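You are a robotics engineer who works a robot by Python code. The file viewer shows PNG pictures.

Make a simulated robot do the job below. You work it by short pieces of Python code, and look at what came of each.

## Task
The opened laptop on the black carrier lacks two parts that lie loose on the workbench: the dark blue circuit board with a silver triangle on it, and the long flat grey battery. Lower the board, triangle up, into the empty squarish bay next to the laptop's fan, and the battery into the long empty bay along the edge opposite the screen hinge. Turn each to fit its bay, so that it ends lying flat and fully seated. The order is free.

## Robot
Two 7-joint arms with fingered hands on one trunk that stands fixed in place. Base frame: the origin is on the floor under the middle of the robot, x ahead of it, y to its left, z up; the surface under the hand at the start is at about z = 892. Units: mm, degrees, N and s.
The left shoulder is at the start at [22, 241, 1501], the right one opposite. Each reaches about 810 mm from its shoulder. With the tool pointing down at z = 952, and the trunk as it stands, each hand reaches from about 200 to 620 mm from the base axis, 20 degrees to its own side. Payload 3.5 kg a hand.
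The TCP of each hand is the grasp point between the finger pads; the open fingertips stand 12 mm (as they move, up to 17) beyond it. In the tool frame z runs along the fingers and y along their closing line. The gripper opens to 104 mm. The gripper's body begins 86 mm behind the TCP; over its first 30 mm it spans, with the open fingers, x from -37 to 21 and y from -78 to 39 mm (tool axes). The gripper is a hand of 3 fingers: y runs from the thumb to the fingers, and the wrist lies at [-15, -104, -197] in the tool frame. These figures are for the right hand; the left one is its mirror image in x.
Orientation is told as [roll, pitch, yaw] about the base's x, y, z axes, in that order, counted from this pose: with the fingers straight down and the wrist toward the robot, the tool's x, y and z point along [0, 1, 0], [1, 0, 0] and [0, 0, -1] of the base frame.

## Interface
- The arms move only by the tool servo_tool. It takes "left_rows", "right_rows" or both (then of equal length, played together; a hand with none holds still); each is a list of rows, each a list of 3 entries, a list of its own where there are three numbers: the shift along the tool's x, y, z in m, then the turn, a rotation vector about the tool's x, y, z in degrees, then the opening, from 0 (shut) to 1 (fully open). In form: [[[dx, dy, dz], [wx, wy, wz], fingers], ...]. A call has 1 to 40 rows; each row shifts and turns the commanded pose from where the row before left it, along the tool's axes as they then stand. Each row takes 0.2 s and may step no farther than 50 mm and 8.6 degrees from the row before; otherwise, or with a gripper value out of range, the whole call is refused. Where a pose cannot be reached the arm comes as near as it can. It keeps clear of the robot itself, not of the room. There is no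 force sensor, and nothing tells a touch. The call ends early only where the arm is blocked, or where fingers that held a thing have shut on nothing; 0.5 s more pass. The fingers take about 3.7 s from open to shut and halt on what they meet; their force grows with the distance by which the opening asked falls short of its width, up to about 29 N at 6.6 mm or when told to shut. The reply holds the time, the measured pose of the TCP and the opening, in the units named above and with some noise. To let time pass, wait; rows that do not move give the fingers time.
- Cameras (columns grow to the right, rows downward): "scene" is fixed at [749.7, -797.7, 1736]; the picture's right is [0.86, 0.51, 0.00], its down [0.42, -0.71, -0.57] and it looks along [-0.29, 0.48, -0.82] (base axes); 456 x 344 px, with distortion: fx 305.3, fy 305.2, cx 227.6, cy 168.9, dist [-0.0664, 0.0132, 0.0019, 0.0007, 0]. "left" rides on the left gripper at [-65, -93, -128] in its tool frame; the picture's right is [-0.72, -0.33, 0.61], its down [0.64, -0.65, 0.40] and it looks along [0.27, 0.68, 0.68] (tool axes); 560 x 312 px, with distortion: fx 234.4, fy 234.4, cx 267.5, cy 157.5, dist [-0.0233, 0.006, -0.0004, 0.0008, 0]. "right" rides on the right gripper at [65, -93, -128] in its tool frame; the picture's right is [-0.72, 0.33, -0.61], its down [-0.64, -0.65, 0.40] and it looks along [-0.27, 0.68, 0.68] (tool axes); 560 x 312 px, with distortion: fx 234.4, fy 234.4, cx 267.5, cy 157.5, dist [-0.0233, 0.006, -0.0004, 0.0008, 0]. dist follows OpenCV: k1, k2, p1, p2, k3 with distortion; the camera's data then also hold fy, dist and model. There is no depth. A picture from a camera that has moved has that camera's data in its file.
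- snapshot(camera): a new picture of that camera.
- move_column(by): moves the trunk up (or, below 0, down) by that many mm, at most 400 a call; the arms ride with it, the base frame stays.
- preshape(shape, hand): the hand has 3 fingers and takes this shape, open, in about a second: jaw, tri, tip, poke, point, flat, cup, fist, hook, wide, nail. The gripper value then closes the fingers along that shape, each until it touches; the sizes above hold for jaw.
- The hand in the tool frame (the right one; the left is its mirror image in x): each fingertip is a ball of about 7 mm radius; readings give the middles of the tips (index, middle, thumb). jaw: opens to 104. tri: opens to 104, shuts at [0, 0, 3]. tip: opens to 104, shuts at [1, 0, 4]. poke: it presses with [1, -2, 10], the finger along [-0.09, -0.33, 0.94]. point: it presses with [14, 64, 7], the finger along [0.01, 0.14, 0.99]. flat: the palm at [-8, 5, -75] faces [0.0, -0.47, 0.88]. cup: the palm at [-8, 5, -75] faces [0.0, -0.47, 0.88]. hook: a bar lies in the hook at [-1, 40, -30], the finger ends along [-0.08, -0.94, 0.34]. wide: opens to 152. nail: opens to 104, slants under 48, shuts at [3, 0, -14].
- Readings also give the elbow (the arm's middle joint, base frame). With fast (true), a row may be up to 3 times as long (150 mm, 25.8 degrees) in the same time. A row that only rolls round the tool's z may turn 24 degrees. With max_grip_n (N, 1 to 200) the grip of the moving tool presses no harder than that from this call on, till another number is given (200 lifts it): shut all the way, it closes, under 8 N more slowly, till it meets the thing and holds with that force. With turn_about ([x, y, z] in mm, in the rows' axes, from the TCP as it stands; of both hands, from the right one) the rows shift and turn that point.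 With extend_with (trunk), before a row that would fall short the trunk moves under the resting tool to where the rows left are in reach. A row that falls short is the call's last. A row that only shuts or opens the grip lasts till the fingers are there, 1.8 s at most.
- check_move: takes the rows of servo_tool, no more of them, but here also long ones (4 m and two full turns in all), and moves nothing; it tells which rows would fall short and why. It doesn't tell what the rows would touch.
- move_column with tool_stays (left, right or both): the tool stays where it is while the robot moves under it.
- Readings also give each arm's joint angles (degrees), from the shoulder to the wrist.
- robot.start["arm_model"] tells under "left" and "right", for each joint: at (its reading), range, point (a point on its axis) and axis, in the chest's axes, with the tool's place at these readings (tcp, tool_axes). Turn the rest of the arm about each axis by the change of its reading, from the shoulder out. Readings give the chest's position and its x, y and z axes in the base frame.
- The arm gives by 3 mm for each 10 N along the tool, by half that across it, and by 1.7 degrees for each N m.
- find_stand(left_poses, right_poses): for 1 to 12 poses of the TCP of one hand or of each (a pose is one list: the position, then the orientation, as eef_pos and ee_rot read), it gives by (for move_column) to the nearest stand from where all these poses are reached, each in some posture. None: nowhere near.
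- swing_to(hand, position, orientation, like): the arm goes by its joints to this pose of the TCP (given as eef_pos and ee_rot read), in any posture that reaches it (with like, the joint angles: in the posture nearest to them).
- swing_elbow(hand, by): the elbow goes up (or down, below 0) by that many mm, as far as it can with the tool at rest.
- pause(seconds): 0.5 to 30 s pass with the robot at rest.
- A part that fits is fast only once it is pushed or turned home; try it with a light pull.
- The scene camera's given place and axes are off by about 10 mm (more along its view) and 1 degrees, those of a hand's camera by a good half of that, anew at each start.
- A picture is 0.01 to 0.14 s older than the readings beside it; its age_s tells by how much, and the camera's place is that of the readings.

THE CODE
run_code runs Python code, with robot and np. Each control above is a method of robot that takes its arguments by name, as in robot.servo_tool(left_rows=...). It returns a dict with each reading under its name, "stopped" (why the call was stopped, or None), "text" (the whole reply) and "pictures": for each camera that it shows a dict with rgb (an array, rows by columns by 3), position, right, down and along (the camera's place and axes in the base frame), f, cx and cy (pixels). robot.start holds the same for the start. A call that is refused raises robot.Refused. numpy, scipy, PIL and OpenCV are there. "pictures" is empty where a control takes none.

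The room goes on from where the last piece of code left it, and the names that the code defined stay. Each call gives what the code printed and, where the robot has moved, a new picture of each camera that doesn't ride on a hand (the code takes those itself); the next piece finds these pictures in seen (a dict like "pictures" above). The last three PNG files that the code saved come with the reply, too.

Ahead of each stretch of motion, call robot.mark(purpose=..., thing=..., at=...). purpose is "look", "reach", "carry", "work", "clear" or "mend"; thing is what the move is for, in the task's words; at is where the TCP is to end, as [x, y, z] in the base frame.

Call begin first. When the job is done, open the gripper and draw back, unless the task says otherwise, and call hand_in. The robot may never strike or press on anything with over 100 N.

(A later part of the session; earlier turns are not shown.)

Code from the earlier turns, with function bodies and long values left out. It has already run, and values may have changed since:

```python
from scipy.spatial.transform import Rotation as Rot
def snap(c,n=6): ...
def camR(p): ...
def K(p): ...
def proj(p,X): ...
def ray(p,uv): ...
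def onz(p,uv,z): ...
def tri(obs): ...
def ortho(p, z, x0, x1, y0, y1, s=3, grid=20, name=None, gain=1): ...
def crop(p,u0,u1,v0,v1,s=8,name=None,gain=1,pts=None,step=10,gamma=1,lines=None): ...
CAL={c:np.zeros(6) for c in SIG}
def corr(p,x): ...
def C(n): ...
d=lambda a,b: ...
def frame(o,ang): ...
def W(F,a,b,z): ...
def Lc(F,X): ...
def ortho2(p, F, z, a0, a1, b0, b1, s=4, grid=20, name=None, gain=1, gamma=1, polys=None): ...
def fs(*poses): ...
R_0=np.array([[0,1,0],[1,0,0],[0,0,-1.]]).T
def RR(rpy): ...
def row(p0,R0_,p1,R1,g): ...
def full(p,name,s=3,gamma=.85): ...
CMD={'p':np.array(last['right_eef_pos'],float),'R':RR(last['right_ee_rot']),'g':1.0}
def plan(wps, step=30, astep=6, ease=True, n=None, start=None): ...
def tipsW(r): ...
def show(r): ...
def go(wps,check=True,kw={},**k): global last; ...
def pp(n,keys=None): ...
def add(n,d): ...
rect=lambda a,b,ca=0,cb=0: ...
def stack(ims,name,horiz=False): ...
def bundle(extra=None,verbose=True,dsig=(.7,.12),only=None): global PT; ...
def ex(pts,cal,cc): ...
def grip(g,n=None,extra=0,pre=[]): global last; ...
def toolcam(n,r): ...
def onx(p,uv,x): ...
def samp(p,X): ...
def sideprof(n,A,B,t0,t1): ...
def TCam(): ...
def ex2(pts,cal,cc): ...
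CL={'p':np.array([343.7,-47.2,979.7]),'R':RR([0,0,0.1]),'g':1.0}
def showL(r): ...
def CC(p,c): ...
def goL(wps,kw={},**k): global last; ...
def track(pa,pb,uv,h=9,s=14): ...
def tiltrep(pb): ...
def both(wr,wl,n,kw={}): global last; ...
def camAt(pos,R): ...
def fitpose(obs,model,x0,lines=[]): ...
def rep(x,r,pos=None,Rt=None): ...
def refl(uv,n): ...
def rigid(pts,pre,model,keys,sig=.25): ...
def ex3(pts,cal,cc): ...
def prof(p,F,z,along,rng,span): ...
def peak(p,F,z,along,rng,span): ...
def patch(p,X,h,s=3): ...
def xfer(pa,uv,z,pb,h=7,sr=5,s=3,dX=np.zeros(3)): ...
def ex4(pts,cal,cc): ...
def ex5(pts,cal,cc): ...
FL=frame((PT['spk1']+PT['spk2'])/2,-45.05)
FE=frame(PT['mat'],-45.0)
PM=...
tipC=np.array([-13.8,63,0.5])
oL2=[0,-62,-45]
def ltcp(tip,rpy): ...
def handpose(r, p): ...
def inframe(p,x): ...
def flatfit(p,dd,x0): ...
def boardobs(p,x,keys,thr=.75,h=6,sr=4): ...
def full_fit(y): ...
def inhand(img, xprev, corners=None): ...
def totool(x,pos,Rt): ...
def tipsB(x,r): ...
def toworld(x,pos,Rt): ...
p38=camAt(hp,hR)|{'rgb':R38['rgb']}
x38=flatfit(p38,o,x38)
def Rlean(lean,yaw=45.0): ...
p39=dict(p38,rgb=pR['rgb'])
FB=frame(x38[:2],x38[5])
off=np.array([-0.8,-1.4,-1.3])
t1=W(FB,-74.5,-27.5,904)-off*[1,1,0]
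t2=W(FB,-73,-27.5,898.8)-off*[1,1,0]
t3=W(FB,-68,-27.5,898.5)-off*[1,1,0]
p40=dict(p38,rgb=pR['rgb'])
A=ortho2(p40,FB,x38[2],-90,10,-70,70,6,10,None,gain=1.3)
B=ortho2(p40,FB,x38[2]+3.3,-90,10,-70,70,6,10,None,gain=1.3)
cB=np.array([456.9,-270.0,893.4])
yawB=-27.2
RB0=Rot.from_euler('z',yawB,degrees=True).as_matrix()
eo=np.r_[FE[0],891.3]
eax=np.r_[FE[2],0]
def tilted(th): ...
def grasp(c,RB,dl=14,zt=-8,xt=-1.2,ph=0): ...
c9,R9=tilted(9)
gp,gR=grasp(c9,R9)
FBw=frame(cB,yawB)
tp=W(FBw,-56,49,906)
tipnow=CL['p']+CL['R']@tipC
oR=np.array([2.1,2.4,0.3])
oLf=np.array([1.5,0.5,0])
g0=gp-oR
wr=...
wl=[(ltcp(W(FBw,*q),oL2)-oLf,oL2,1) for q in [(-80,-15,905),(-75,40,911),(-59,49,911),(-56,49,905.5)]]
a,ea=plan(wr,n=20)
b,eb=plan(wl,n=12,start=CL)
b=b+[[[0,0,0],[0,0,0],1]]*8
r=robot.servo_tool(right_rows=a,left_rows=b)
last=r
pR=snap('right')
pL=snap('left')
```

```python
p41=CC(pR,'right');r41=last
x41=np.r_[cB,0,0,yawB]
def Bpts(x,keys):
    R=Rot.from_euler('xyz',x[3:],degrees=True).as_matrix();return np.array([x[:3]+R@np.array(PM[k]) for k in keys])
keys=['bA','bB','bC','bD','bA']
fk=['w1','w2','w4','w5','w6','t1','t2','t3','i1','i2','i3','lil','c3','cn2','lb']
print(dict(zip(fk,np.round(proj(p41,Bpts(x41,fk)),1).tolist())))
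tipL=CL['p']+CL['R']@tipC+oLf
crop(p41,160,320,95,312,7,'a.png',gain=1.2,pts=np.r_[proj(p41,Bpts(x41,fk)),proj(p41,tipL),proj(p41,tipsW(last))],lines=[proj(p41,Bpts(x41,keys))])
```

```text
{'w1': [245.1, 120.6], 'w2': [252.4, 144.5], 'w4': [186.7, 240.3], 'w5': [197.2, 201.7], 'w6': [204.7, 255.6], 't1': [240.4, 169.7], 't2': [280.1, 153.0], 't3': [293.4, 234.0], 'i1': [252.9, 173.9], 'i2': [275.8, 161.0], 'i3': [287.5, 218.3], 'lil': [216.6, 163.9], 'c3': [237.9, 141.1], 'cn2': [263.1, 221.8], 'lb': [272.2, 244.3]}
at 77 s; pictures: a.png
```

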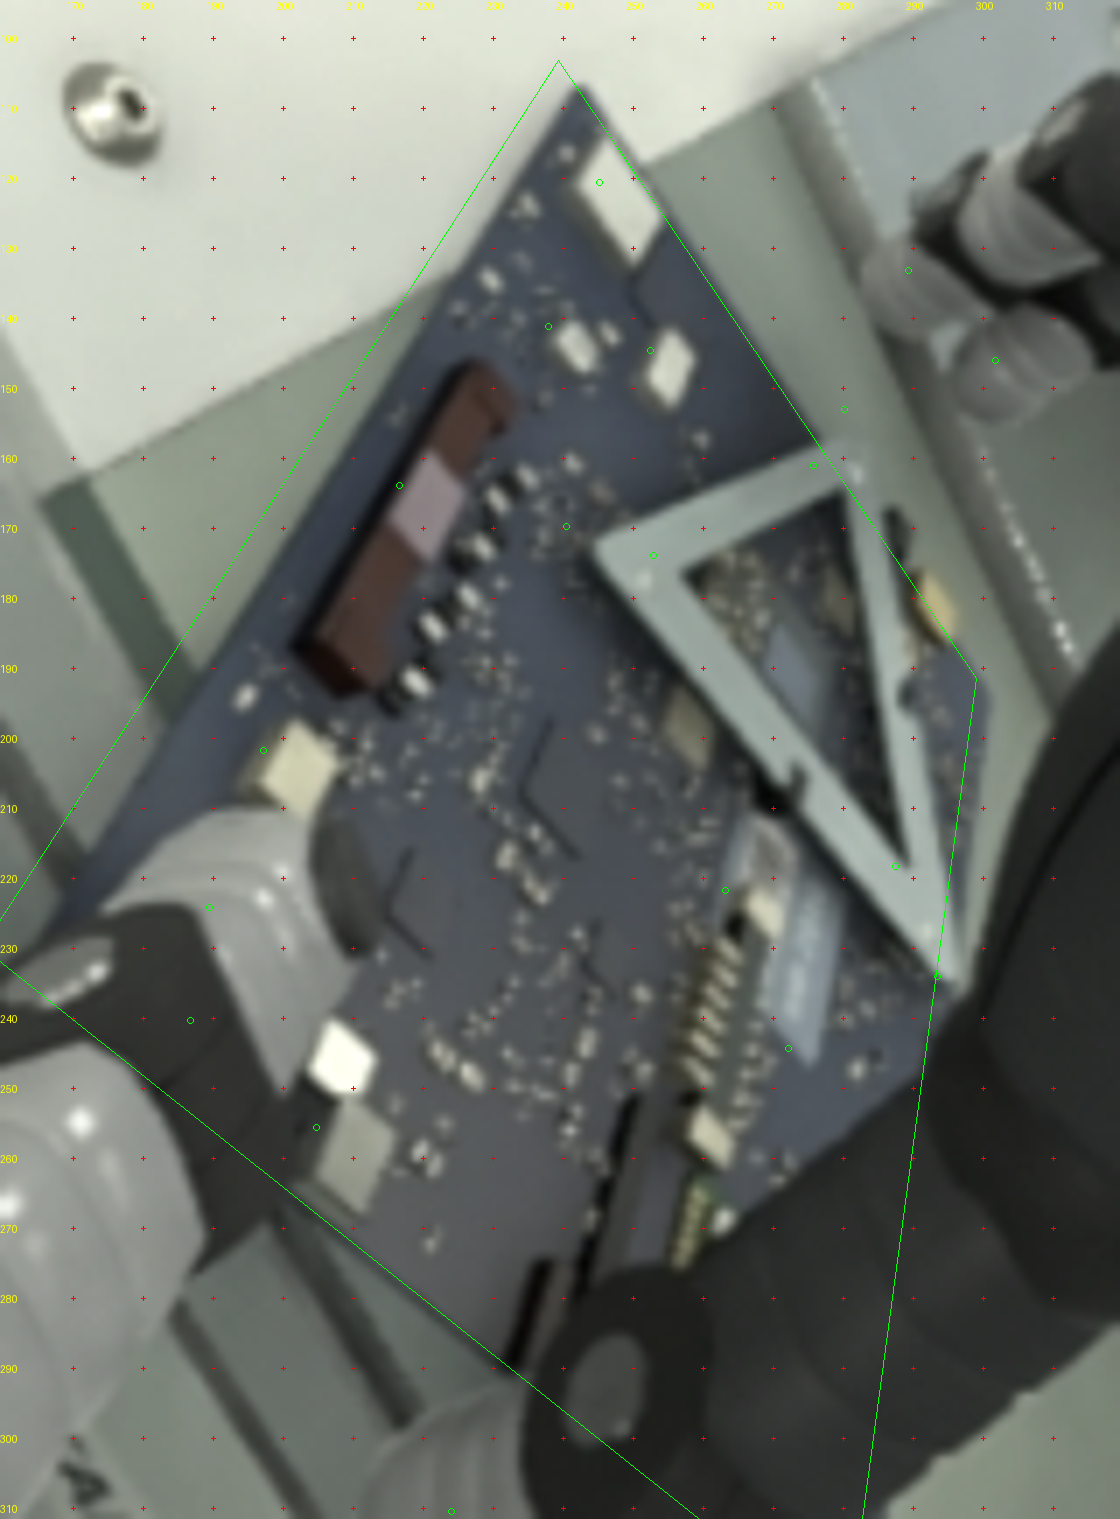

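```python
o41={'w1':(248.3,123.5),'w2':(255.3,146.7),'w5':(202.3,204.3),'w6':(210.3,259),'t1':(244.3,171.8),'t3':(296.3,236),'i1':(256.7,176.3),'i2':(279.7,164.3),'i3':(289.7,220),'lil':(220.5,167),'c3':(242,143.7),'cn2':(268.3,224),'lb':(275.3,247.3),'bB':(242.3,105.7),'bC':(301,194)}
xf=flatfit(p41,o41,x41)
xx,e=fitpose([(p41,o41,1)],PM,xf);print(np.round(xx,1),e)
T=TCam()|{'rgb':pR['rgb']}
xt41,e=fitpose([(T,o41,1)],PM,totool(xx,np.array(last['right_eef_pos']),RR(last['right_ee_rot'])));print(np.round(xt41,1),tipsB(xt41,last))
print(p41['position'],camAt(CMD['p']+oR,CMD['R'])['position'],camAt(np.array(last['right_eef_pos']),RR(last['right_ee_rot']))['position'])
print(CAL)
crop(T,260,330,95,175,12,'a.png',gain=1.3,pts=proj(T,np.array(last['right_fingertips'])))
q=CC(pL,'left');crop(q,220,350,40,170,8,'b.png',gain=1.5,pts=np.r_[proj(q,tipsW(last)),proj(q,tipL)],lines=[proj(q,Bpts(x41,keys)-[0,0,2.1])])
```

```text
[ 455.3 -272.4  894.8  -27.4] [ 0.3 -0.4  0.5  0.3  0.   0.5 -0.3 -0.4  0.1  0.6  0.1  0.3 -0.1  0.2
 -1.  -1.   0.8  0.6  0.6 -0.2 -0.3  0.  -1.7  0.3  0.3 -0.5  0.4  0.1
  0.5 -0.4]
[ 4.552e+02 -2.721e+02  8.950e+02 -0.000e+00  3.000e-01 -2.750e+01] [ 0.1 -0.4  0.4  0.3  0.2  0.3 -0.1 -0.4  0.1  0.5  0.2  0.4 -0.1  0.1
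 -1.2 -0.9  0.9  0.7  0.6 -0.4 -0.5 -0.  -1.6  0.3  0.4 -0.4  0.1  0.1
  0.3 -0.3]
[   0.9   -2.7    3.3 -163.    -8.7   87.8] [[72.9, 8.1, 18.6], [72.0, -8.6, 23.0], [-70.3, 0.8, -2.2]]
[ 406.5879131  -133.3168973   987.49310368] [ 406.3194361  -131.57507511  986.72851853] [ 407.13885031 -132.75016792  986.78564015]
{'scene': array([-2.91356907,  2.31332289,  0.44063583,  0.85147114, -0.08192162,
       -0.5571379 ]), 'left': array([0.37227699, 0.24795255, 0.88514235, 0.26529907, 0.04958914,
       0.81327336]), 'right': array([-0.92980598, -1.12774201, -1.807224  ,  0.50555686, -0.27367992,
       -0.00939753])}
at 77 s; pictures: a.png, b.png
```

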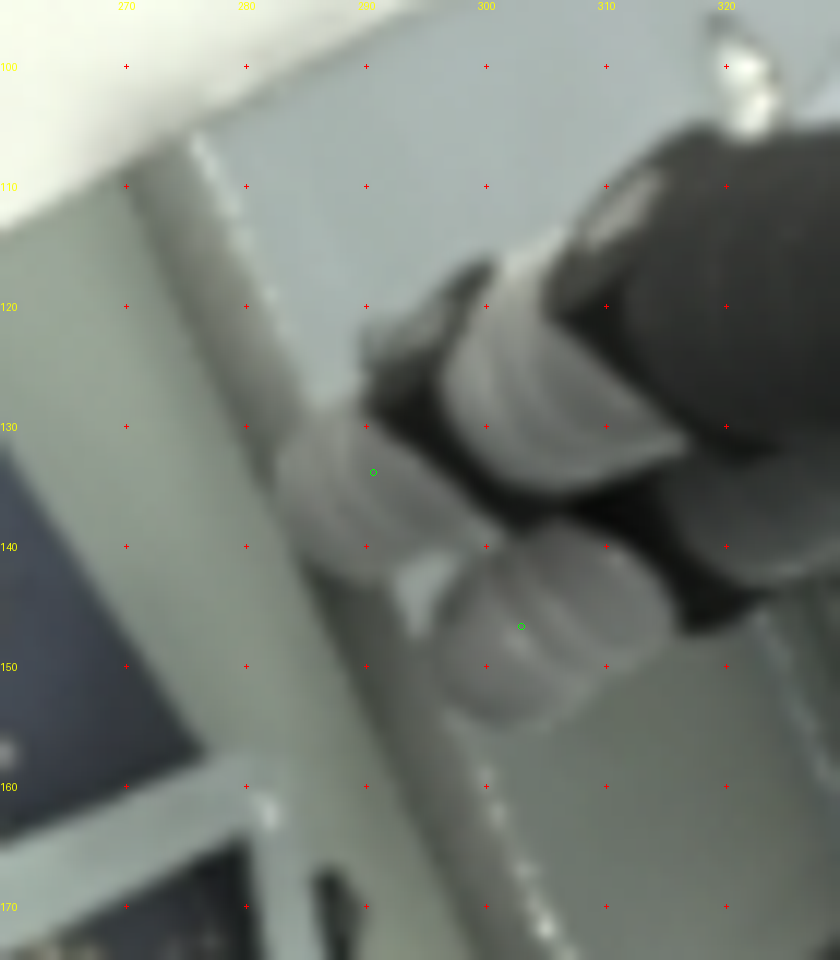

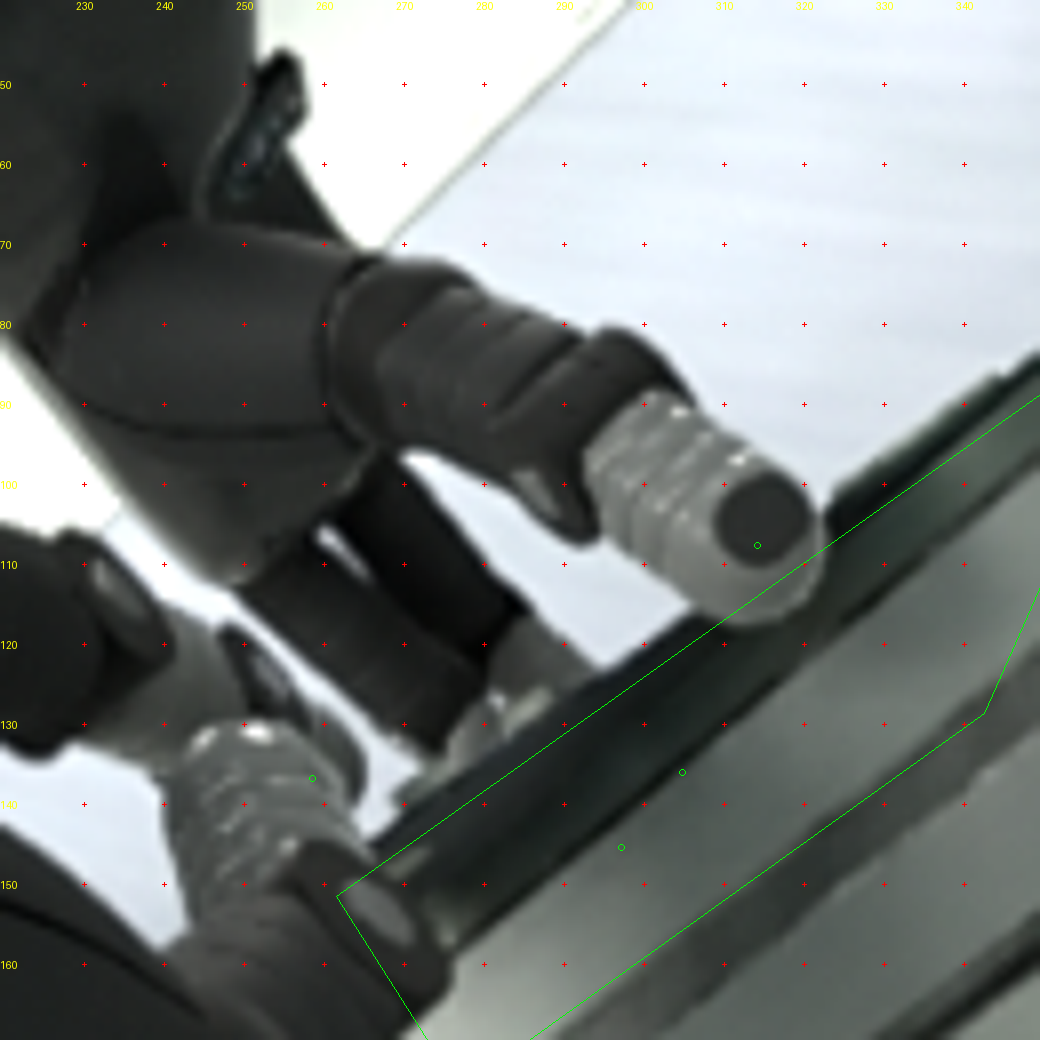

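```python
ref41=inframe(T,xt41)
F41={k:(uv,PM[k][2]) for k,uv in o41.items() if k not in('bB','bC','t3')}
F41.update({'q1':((229.5,134.3),.6),'q2':((235,124),.6),'q3':((219.2,192),2),'q4':((221.2,184),2),'q5':((233,218),.3),'q6':((224,246),.3),'q7':((261,257),1.5),'q8':((282,247.3),.3),'q9':((228,205.5),.3),'q10':((259.7,157),.3),'q11':((194.7,194),.5),'q12':((243,244),.3)})
PM2={k:onz(ref41,uv,z).ravel() for k,(uv,z) in F41.items()}
def inhand2(img,x,srs=(10,5,3),thr=.7,verbose=True):
    p=TCam()|{'rgb':img['rgb']}
    for sr in srs:
        q=inframe(p,x);o={}
        for k,(uv,z) in F41.items():
            try:u,c,dx=xfer(ref41,np.array(uv),z,q,h=7,sr=sr)
            except Exception as ex: continue
            if c>thr and np.abs(dx).max()<sr-.3:o[k]=u
        if len(o)<5: print('few',o);return x
        for it in range(3):
            x2,e=fitpose([(p,o,1)],PM2,x);e=np.linalg.norm(e.reshape(-1,2),axis=1)
            if e.max()>1.2 and len(o)>6: o.pop(list(o)[int(e.argmax())])
            else: break
        x=x2
    if verbose: print('n',len(o),'maxerr',round(e.max(),2),'x',np.round(x,2))
    return x
def bworld(x,r=None):
    r=r or last
    c,R=toworld(x,np.array(r['right_eef_pos']),RR(r['right_ee_rot']));print('board',np.round(c,1),np.round(Rot.from_matrix(R).as_euler('xyz',degrees=True),1),'tilt',round(np.degrees(np.arccos(R[2,2])),1),'tipsB',tipsB(x,r));return c,R
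tp2=W(FBw,-56,49,899.0)
robot.mark(purpose='work',thing='dark blue circuit board',at=list(map(float,ltcp(tp2,oL2))))
r=goL([(ltcp(tp2,oL2)-oLf,oL2,1)],n=8)
pR=snap('right');full(pR,'a.png',3)
show(last)
```

```text
  left [417.1, -169.2, 843.6] [ 416.5 -170.3  843.6] [-0.2, -62.1, -44.9] tips [[427.2, -200.0, 900.9], [386.1, -123.0, 865.3], [397.5, -175.8, 883.8]] [28.4, 9.3, -75.4, 91.7, -91.1, -30.7, 110.2]
t 79.0 stopped None pos [457.8, -272.2, 897.6] cmd [ 454.7 -273.4  897.2] rot [-16.7, -8.6, -26.9] w 132.0
  tips [[6.1, 72.3, -5.6], [-11.2, 72.0, -5.0], [-0.3, -72.4, -5.6]] z [912.  916.3 892.2] q [79.4, 47.9, -87.9, 129.0, 30.1, -114.9, 94.4] elb [286.6, -443.0, 1088.7] chest [58.0, -0.2, 1167.2]
at 79 s; pictures: scene, a.png
```

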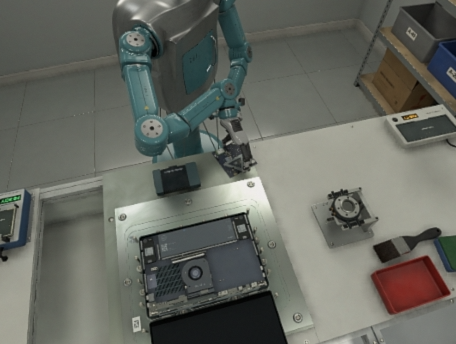

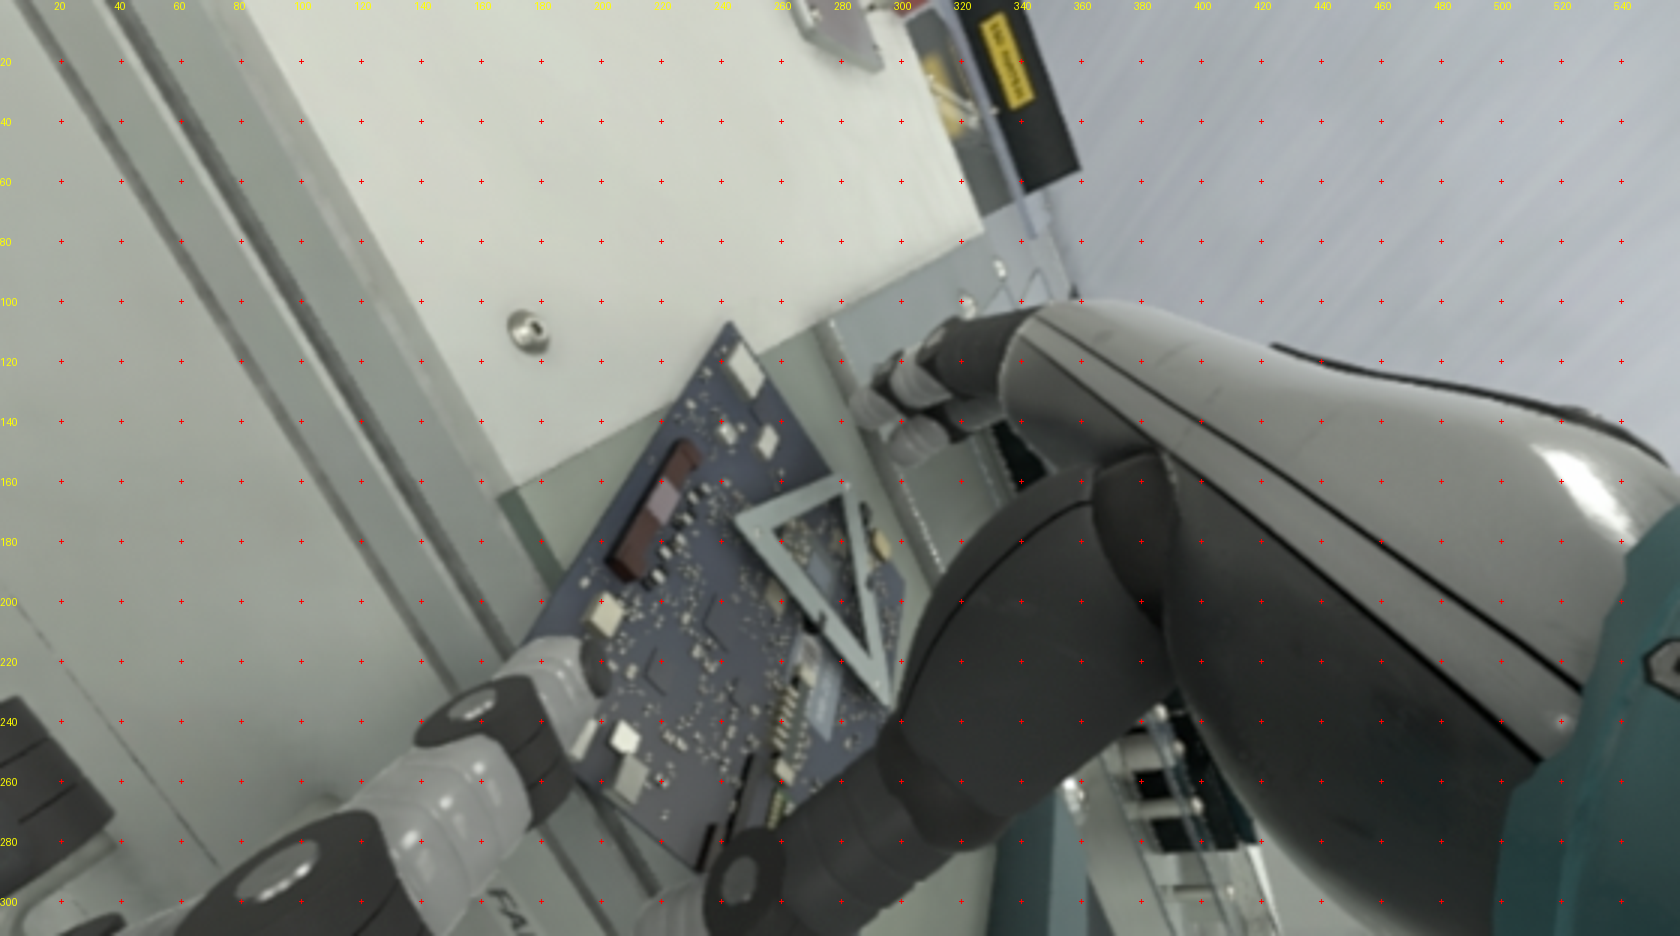

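```python
print(last['left_fingertips'])
robot.mark(purpose='work',thing='dark blue circuit board',at=list(map(float,CL['p']+[0,0,-2.5])))
r=goL([(CL['p']+[0,0,-2.5],oL2,1)],n=4)
print(last['left_fingertips'])
pR=snap('right');full(pR,'a.png',3)
def guess(th):
    # board pose in tool frame when tipped by th about the bench edge
    pos=CMD['p']+np.array([3,1.1,.5]);Rt=CMD['R']
    Q=Rot.from_rotvec(-np.radians(th)*eax).as_matrix()
    return totool(np.r_[eo+Q@(cF-eo),Rot.from_matrix(Q@RF).as_euler('xyz',degrees=True)],pos,Rt)
cF,RF=toworld(xt41,CMD['p']+np.array([3,1.1,.5]),CMD['R']);print(cF)
def score(img,x):
    q=inframe(TCam()|{'rgb':img['rgb']},x);s=[]
    for k,(uv,z) in F41.items():
        try:s.append(xfer(ref41,np.array(uv),z,q,h=7,sr=3)[1])
        except Exception: s.append(0)
    return np.mean(s)
ths=np.arange(0,22,1.0);sc=[score(pR,guess(t)) for t in ths];print(np.round(sc,2))
xt=inhand2(pR,guess(ths[int(np.argmax(sc))]),srs=(5,3));bworld(xt)
```

```text
[[-14.7, 64.2, -1.2], [10.7, -6.4, -58.4], [-18.6, 31.2, -26.9]]
  left [417.8, -169.7, 842.2] [ 416.5 -170.3  841.1] [-0.2, -62.1, -44.9] tips [[429.2, -200.8, 897.9], [386.8, -123.5, 863.9], [398.2, -176.3, 882.4]] [28.5, 9.3, -75.7, 91.2, -91.8, -31.0, 111.2]
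[[-14.0, 63.3, 0.5], [10.7, -6.4, -58.4], [-18.6, 31.2, -26.9]]
[ 455.82059842 -271.36254743  893.97104385]
[0.63 0.68 0.75 0.82 0.89 0.92 0.92 0.92 0.91 0.86 0.81 0.76 0.73 0.7
 0.66 0.62 0.61 0.6  0.6  0.59 0.58 0.57]
n 22 maxerr 1.02 x [  -0.3    -2.29   -2.07 -164.91   -2.87   89.57]
board [ 455.5 -270.8  899.3] [ -1.6  -5.7 -27.3] tilt 5.9 tipsB [[74.4, 7.5, 5.5], [74.0, -9.3, 9.4], [-70.2, 0.5, -0.1]]
at 80 s; pictures: scene, a.png
```

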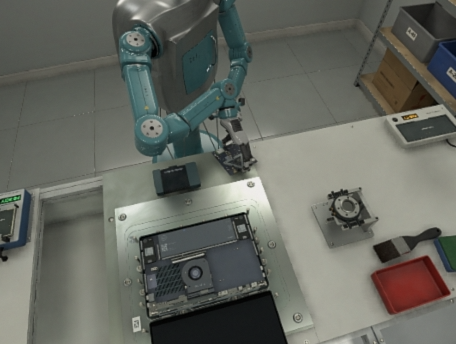

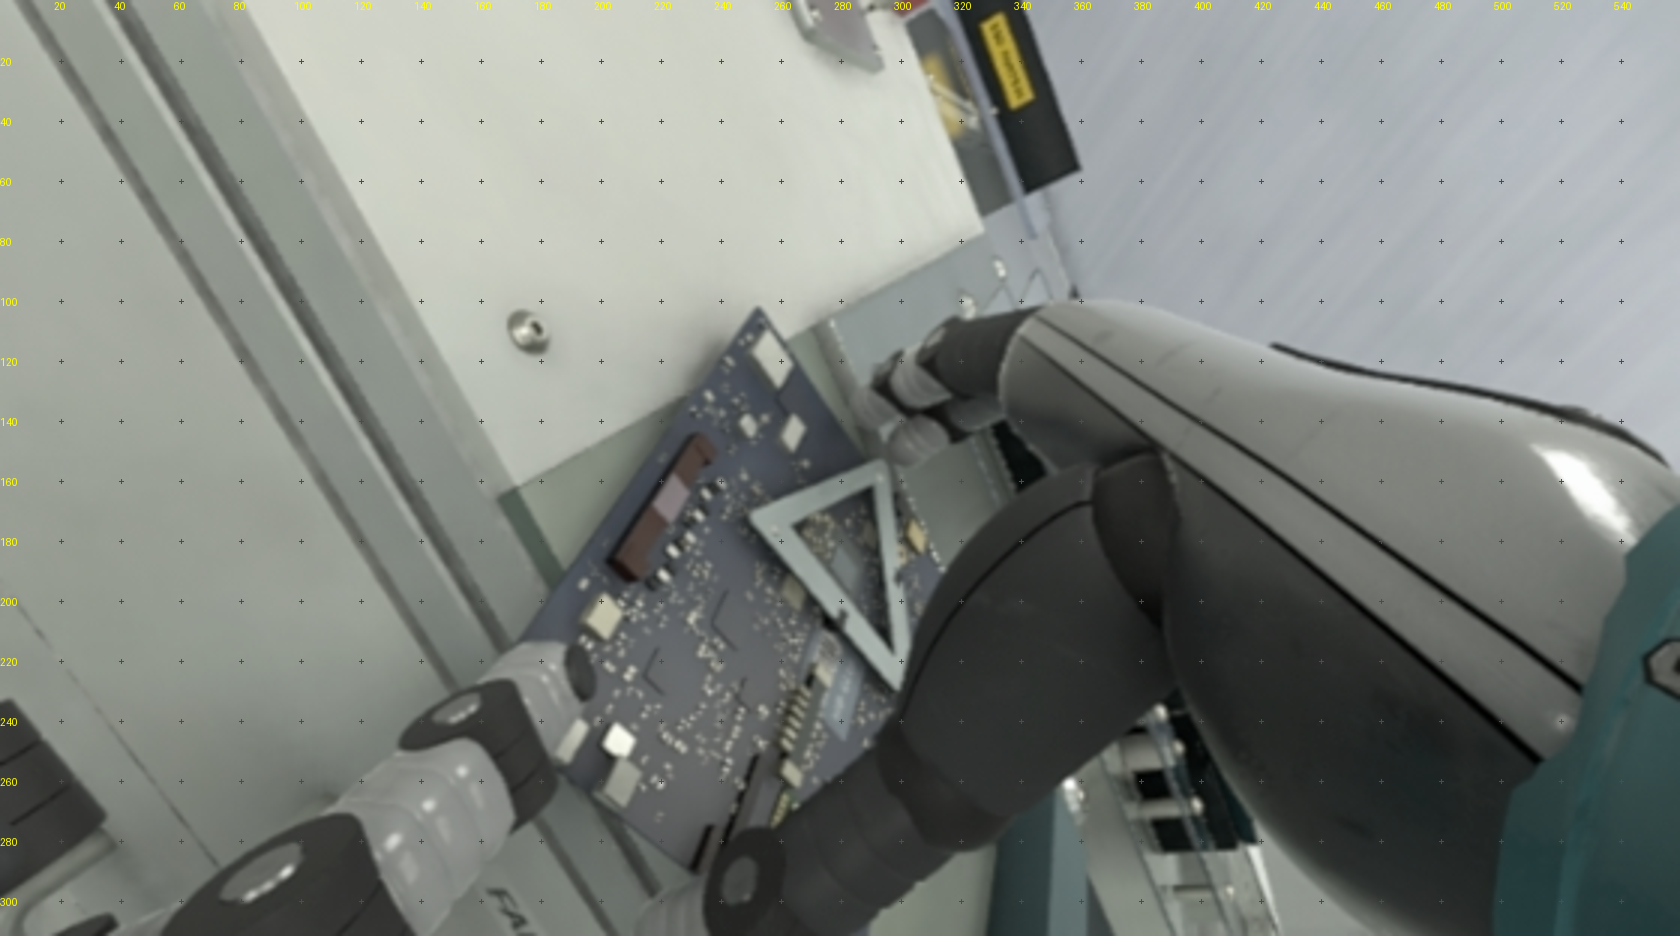

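```python
tgt=CMD['p']+np.array([0,0,-4.7])-2.0*RB0[:,0]
robot.mark(purpose='reach',thing='dark blue circuit board',at=list(map(float,tgt+[3,1.1,.5])))
r=both([(tgt,CMD['R'],0.86)],[(CL['p']+[0,0,-1.3],oL2,1)],n=5)
print(last['left_fingertips'])
def meas(n=3,lo=0,hi=22):
    global pR,xt
    pR=snap('right',n)
    ths=np.arange(lo,hi,2.0);sc=[score(pR,guess(t)) for t in ths]
    xt=inhand2(pR,guess(ths[int(np.argmax(sc))]),srs=(5,3));bworld(xt)
meas();meas();full(pR,'a.png',3)
```

```text
t 81.5 stopped None pos [455.1, -271.3, 892.4] cmd [ 453.  -272.5  892.5] rot [-16.7, -8.6, -26.9] w 132.0
  tips [[6.1, 72.3, -5.6], [-11.2, 72.0, -5.0], [-0.3, -72.4, -5.6]] z [906.8 911.1 887. ] q [78.7, 47.8, -88.3, 129.0, 29.3, -114.8, 94.9] elb [289.6, -442.1, 1086.1] chest [57.9, -0.1, 1167.2]
  left [418.4, -169.9, 839.1] [ 416.5 -170.3  839.8] [-0.3, -62.1, -44.9] tips [[429.1, -200.7, 894.2], [387.5, -123.6, 860.7], [398.8, -176.4, 879.3]] [28.5, 9.3, -75.8, 91.0, -92.1, -31.1, 111.6]
[[-14.3, 62.4, 0.2], [10.7, -6.4, -58.4], [-18.6, 31.2, -26.9]]
n 22 maxerr 0.86 x [  -2.35   -0.26  -11.44 -166.49    1.77   90.94]
board [ 453.8 -269.5  903.9] [ -3.1 -10.6 -27.3] tilt 11.0 tipsB [[72.2, 7.5, -10.1], [72.2, -9.5, -6.6], [-72.3, 0.0, -3.7]]
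n 22 maxerr 0.86 x [  -2.34   -0.27  -11.45 -166.49    1.76   90.94]
board [ 453.8 -269.5  903.9] [ -3.1 -10.6 -27.3] tilt 11.0 tipsB [[72.2, 7.5, -10.1], [72.2, -9.5, -6.6], [-72.3, -0.0, -3.7]]
at 82 s; pictures: scene, a.png
```

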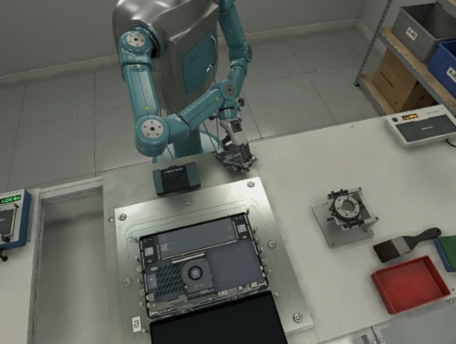

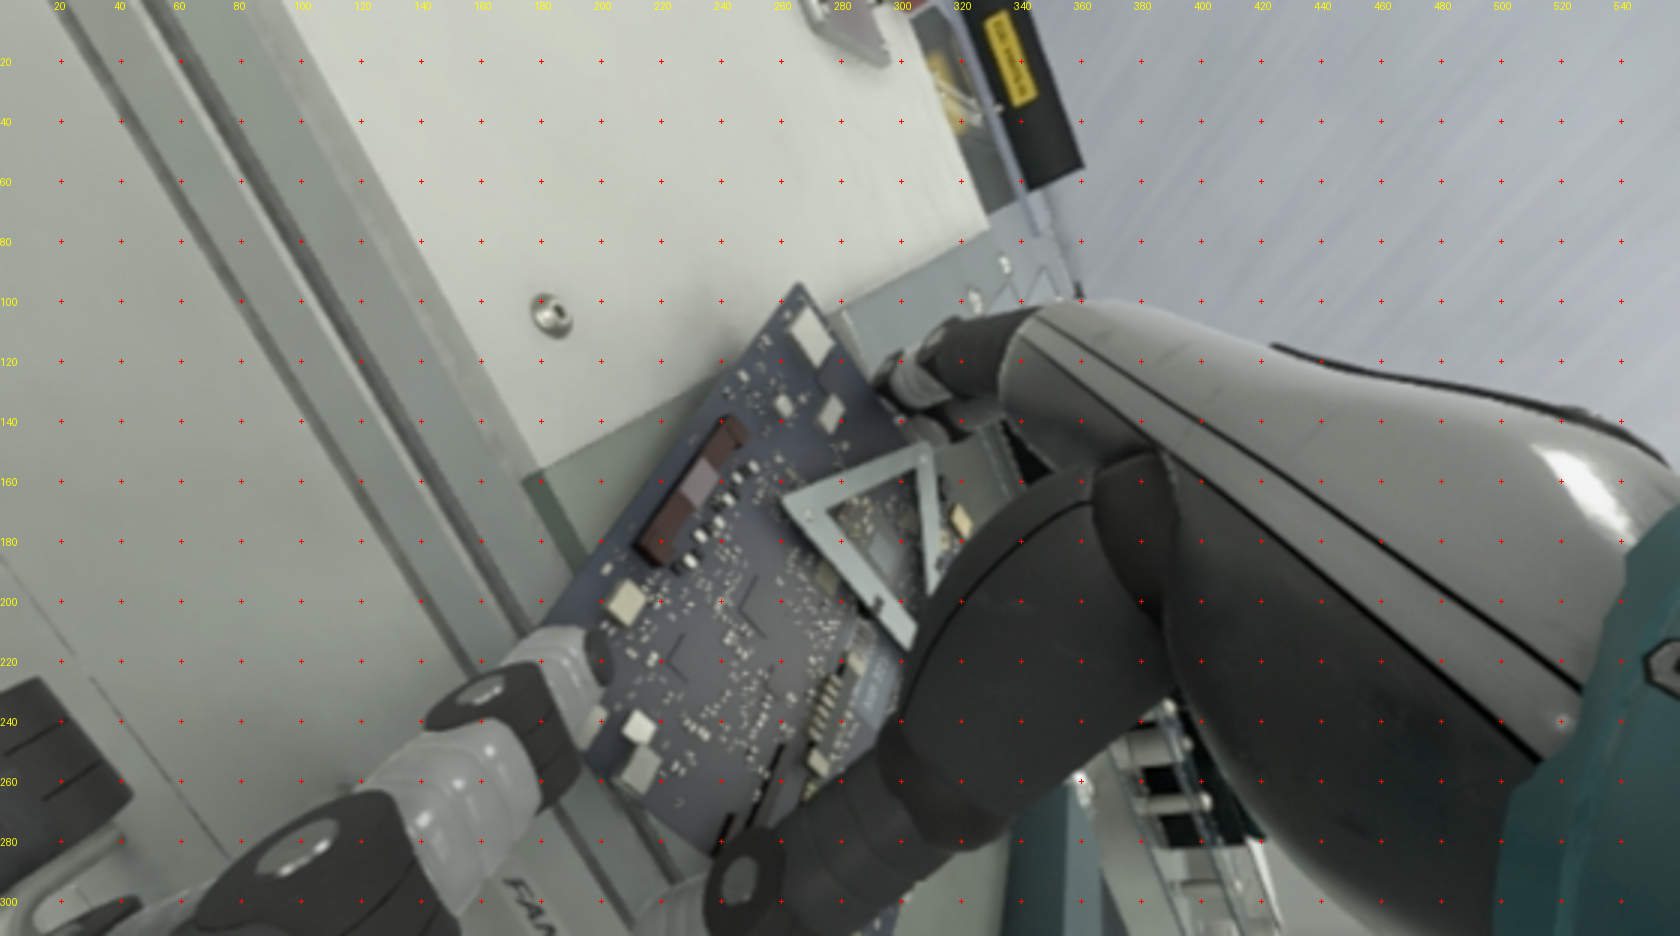

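```python
robot.mark(purpose='reach',thing='dark blue circuit board',at=list(map(float,CMD['p']+[3,1.1,.5])))
r=grip(0.76,6,extra=1)
print(r['text'][:600])
pR=snap('right',3);xt=inhand2(pR,xt);bworld(xt);full(pR,'a.png',3)
pL=snap('left',3);crop(pL,200,380,20,180,6,'b.png',gain=1.5)
```

```text
t 82.8 stopped None pos [455.1, -271.4, 892.7] cmd [ 453.  -272.5  892.5] rot [-16.6, -8.5, -27.0] w 122.2
  tips [[5.5, 68.2, -2.7], [-10.9, 66.0, -0.1], [0.3, -67.4, -3.6]] z [903.8 905.6 886.1] q [78.7, 47.8, -88.2, 129.0, 29.4, -114.9, 94.9] elb [289.6, -442.1, 1086.1] chest [57.8, -0.1, 1167.2]
time: 82.8
left_eef_pos: [418.0, -169.7, 839.4]
left_ee_rot: [-0.4, -62.2, -44.8]
left_gripper_width: 96.2
left_shape: point
left_fingertips: [[-14.3, 62.4, 0.2], [10.7, -6.4, -58.4], [-18.6, 31.2, -26.9]]
left_joint angles: [28.5, 9.4, -75.8, 91.0, -92.3, -31.2, 111.8]
left_elbow: [185.2, 259.3, 881.8]
right_eef_pos: [455.1, -271.4, 892.7]
right_ee_rot: [-16.6, -8.5, -27.0]
right_gripper_width: 122.2
right_shape: wide
right_fingertips: [[5.5, 68.2, -2.7], [-10.9, 66.0, -0.1], [0.3, -67.4, -3.6]]
right_joint angles: [78.7, 47.8, -88.2, 129.0, 29.4, -114.9, 94.9]
right_elbow: [289.6, -442.1, 10
n 19 maxerr 0.78 x [  -2.41   -1.49   -9.25 -165.59    0.41   91.02]
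board [ 452.7 -269.8  901.9] [ -2.1  -9.2 -27.9] tilt 9.4 tipsB [[69.5, 7.1, -9.1], [67.6, -9.5, -7.5], [-66.0, 0.2, -5.4]]
at 83 s; pictures: scene, a.png, b.png
```

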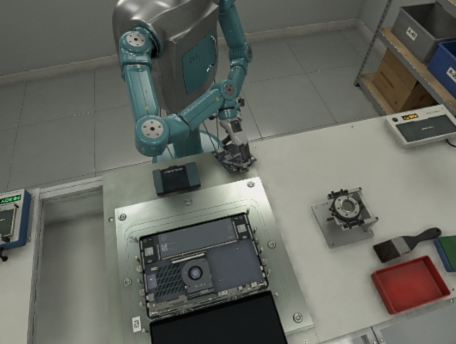

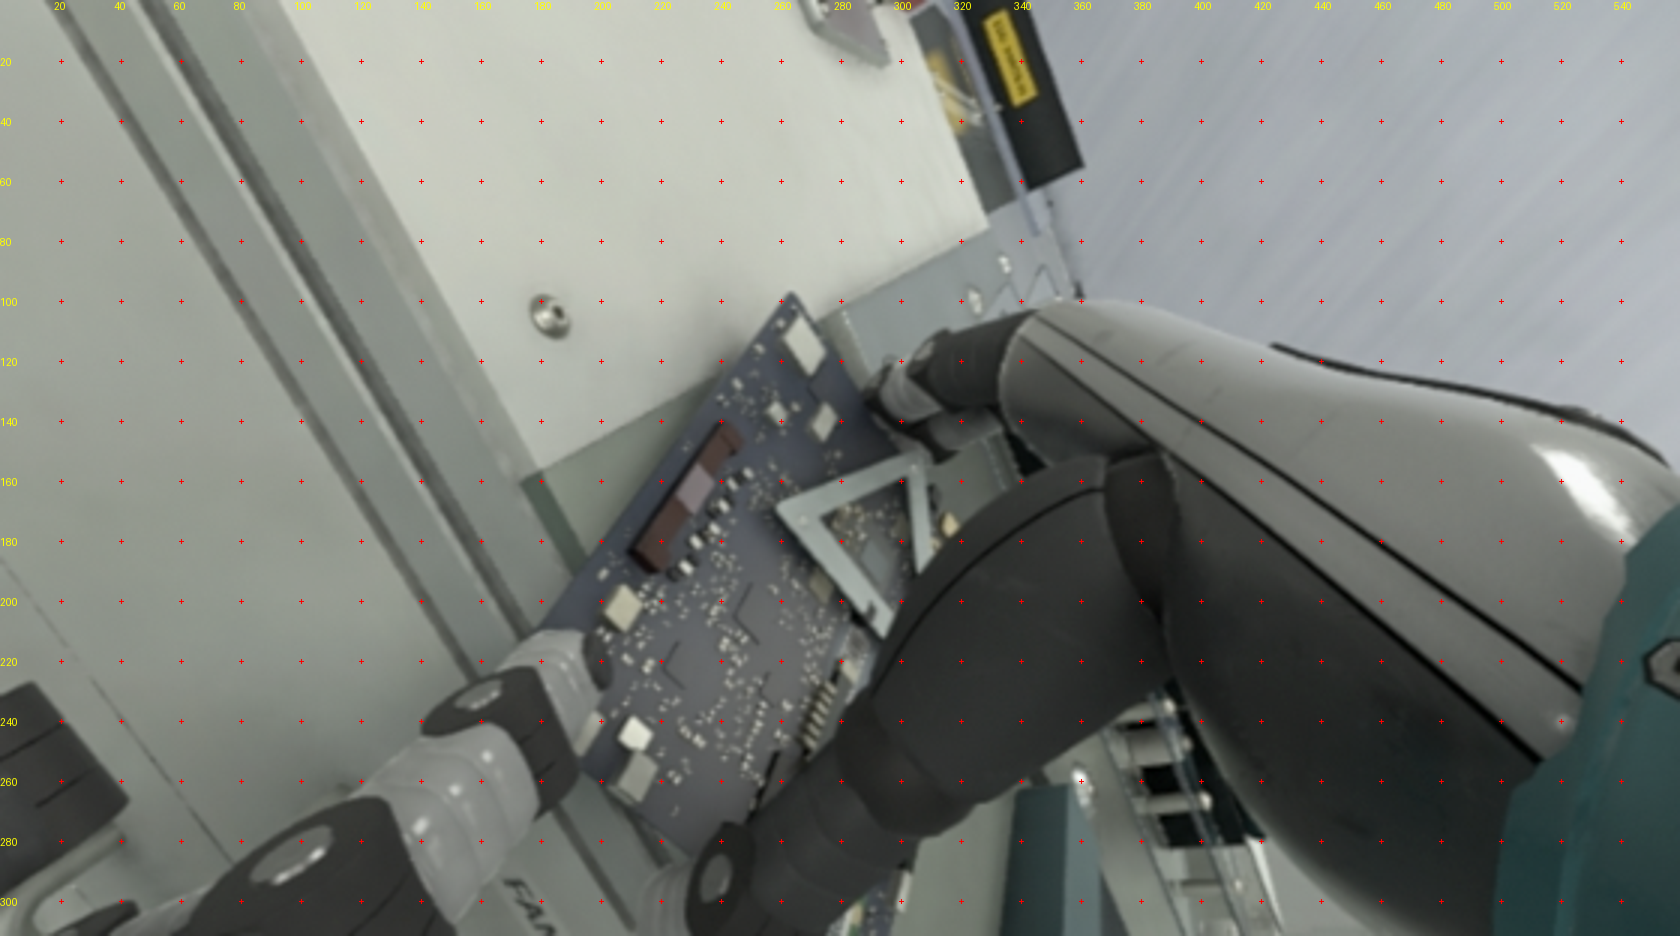

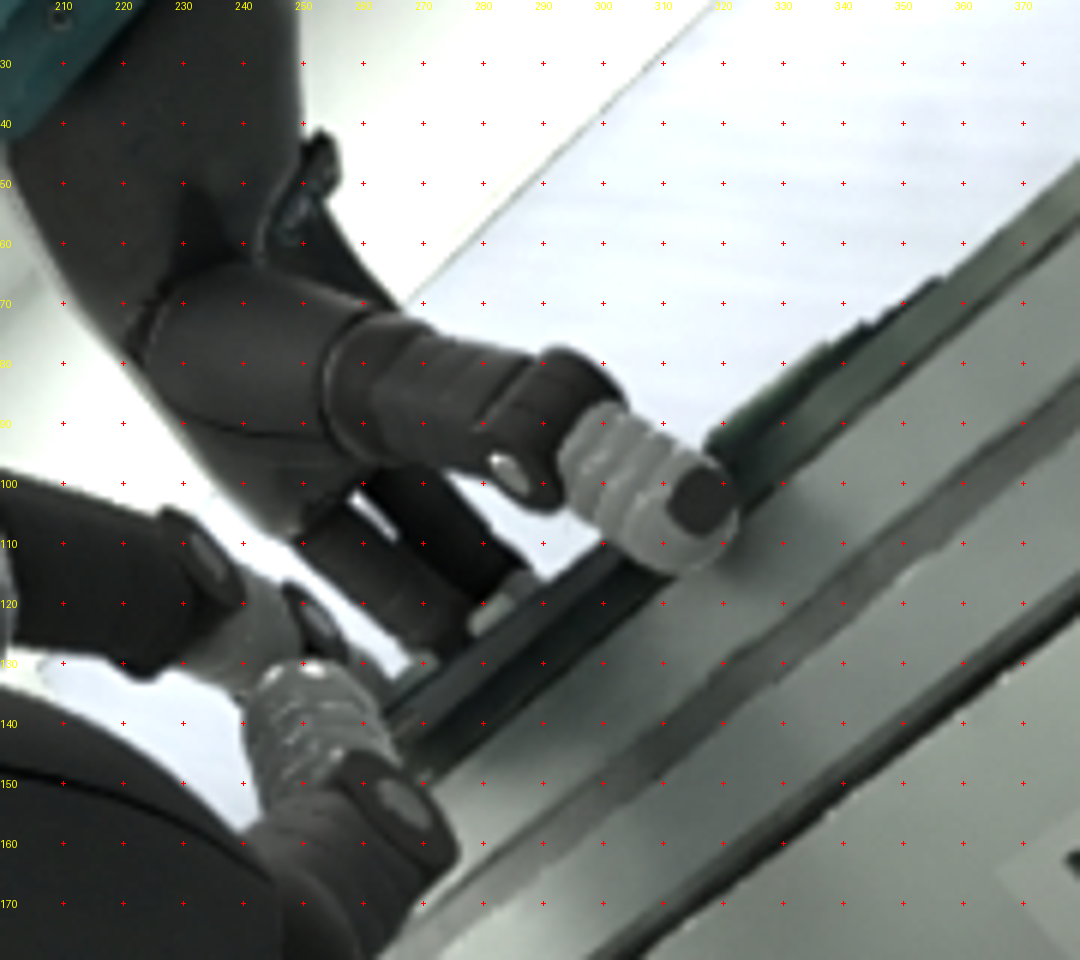

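```python
for k,v in PT.items():
    try: print(k,np.round(Lc(FL,v),1))
    except Exception as e: print(k,e)
ims=[ortho2(C(n),FL,955,0,180,-10,200,4,20,None,gain=1.4) for n in ['S0','R25']]
stack(ims,'a.png',True)
full(C('R25'),'b.png',3);full(C('R27'),'c.png',3)
print(robot.snapshot(camera='right').keys())
```

```text
bA [-333.3  207.2  893.2]
bB [-220.6  250.5  893.5]
bC [-181.5  148.8  893.7]
bD [-294.8  105.2  893.1]
w1 [-229.6  235.6  896.8]
w2 [-233.5  216.3  896. ]
w3 [-277.3  115.8  897.1]
w4 [-325.9  195.7  896.2]
t1 [-266.3  206.9  898.6]
t2 [-195.9  195.8  897.9]
t3 [-235.8  134.9  897.6]
scr [-159.1  203.1  903.3]
riv [-305.8  262.2  891.7]
aA [-333.3  421.7  897.3]
aB [-286.2  464.9  897.3]
aC [-151.2  315.5  897.2]
aD [-198.6  272.6  897.3]
plate [-180.7  237.7  898.2]
mat [-325.6  238.   891.3]
spk1 [-9.000e-01  1.261e+02  9.557e+02]
spk2 [ 9.000e-01 -1.261e+02  9.557e+02]
scr2 [-146.7   -1.6  902.4]
pin1 [-61.4 163.3 935.1]
dot [  72.  -130.8  950.6]
i1 [-254.1  198.6  898.2]
i2 [-207.5  192.4  896.1]
i3 [-235.8  149.9  898.6]
wl1 [-308.7  150.1  896.4]
wl2 [-291.7  156.9  897.7]
wl3 [-282.6  136.1  897. ]
wl4 [-300.4  129.5  896.5]
lil [-284.   218.4  897.2]
blue [-243.4  328.8  897. ]
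nA [-240.7  432.6  897.2]
nB [-193.7  476.1  897.3]
nD [-104.6  284.5  897.4]
nC [-57.6 327.8 897.2]
st1 [-33.7 493.6 900.2]
st2 [-24.7 476.3 900.8]
mA [-365.6  471.   897.4]
mB [-305.8  494.   897.2]
mo [-288.5  299.7  897.1]
fi [-266.8  411.4  900.2]
fm [-261.4  396.4  901.1]
nail [-347.4  373.2  889.5]
dr [-324.   393.2  844. ]
sw [ 25.  126.8 956.6]
sc [-32.5 132.9 955.4]
sb [-33.6 119.7 955.4]
p1 [114.2 145.9 954.8]
p2 [132.6 145.9 954.5]
d1 [117.4  47.  951.2]
d2 [117.2  37.1 950.9]
fs [121.9  11.1 956.5]
f2 [ 78.2 -42.7 956.3]
hb [148.6 115.6 954.9]
g1 [ -7.7 144.7 956.6]
g2 [  -3.8 -143.6  956.7]
scr3 [ 46.  203.3 903.1]
lc1 [-11.3 136.5 956.5]
lc2 [  9.9 137.2 955.6]
kA [-38.1 106.7 991.9]
kB [ 26.1 106.3 990.7]
ko [-27.2 -80.6 988.7]
kx [ -9.6  97.9 991.2]
kC [ 25.  -95.1 987.5]
kD [-39.1 -94.8 988.6]
jA [-39.8 103.3 969. ]
jB [ 24.3 103.  967.7]
jo [-28.6 -84.1 967.5]
jx [-11.4  94.6 968.4]
jC [ 23.8 -98.5 966.3]
jD [-40.3 -98.3 967.5]
hA [-39.7 103.5 955.7]
hB [ 24.2 104.5 954.7]
ho [-26.7 -83.4 955.2]
hx [-11.3  95.2 955.3]
hD [-38.3 -97.9 955.3]
hC [ 25.8 -97.4 954.4]
dict_keys(['stopped', 'text', 'taken', 'pictures'])
at 83 s; pictures: a.png, b.png, c.png
```

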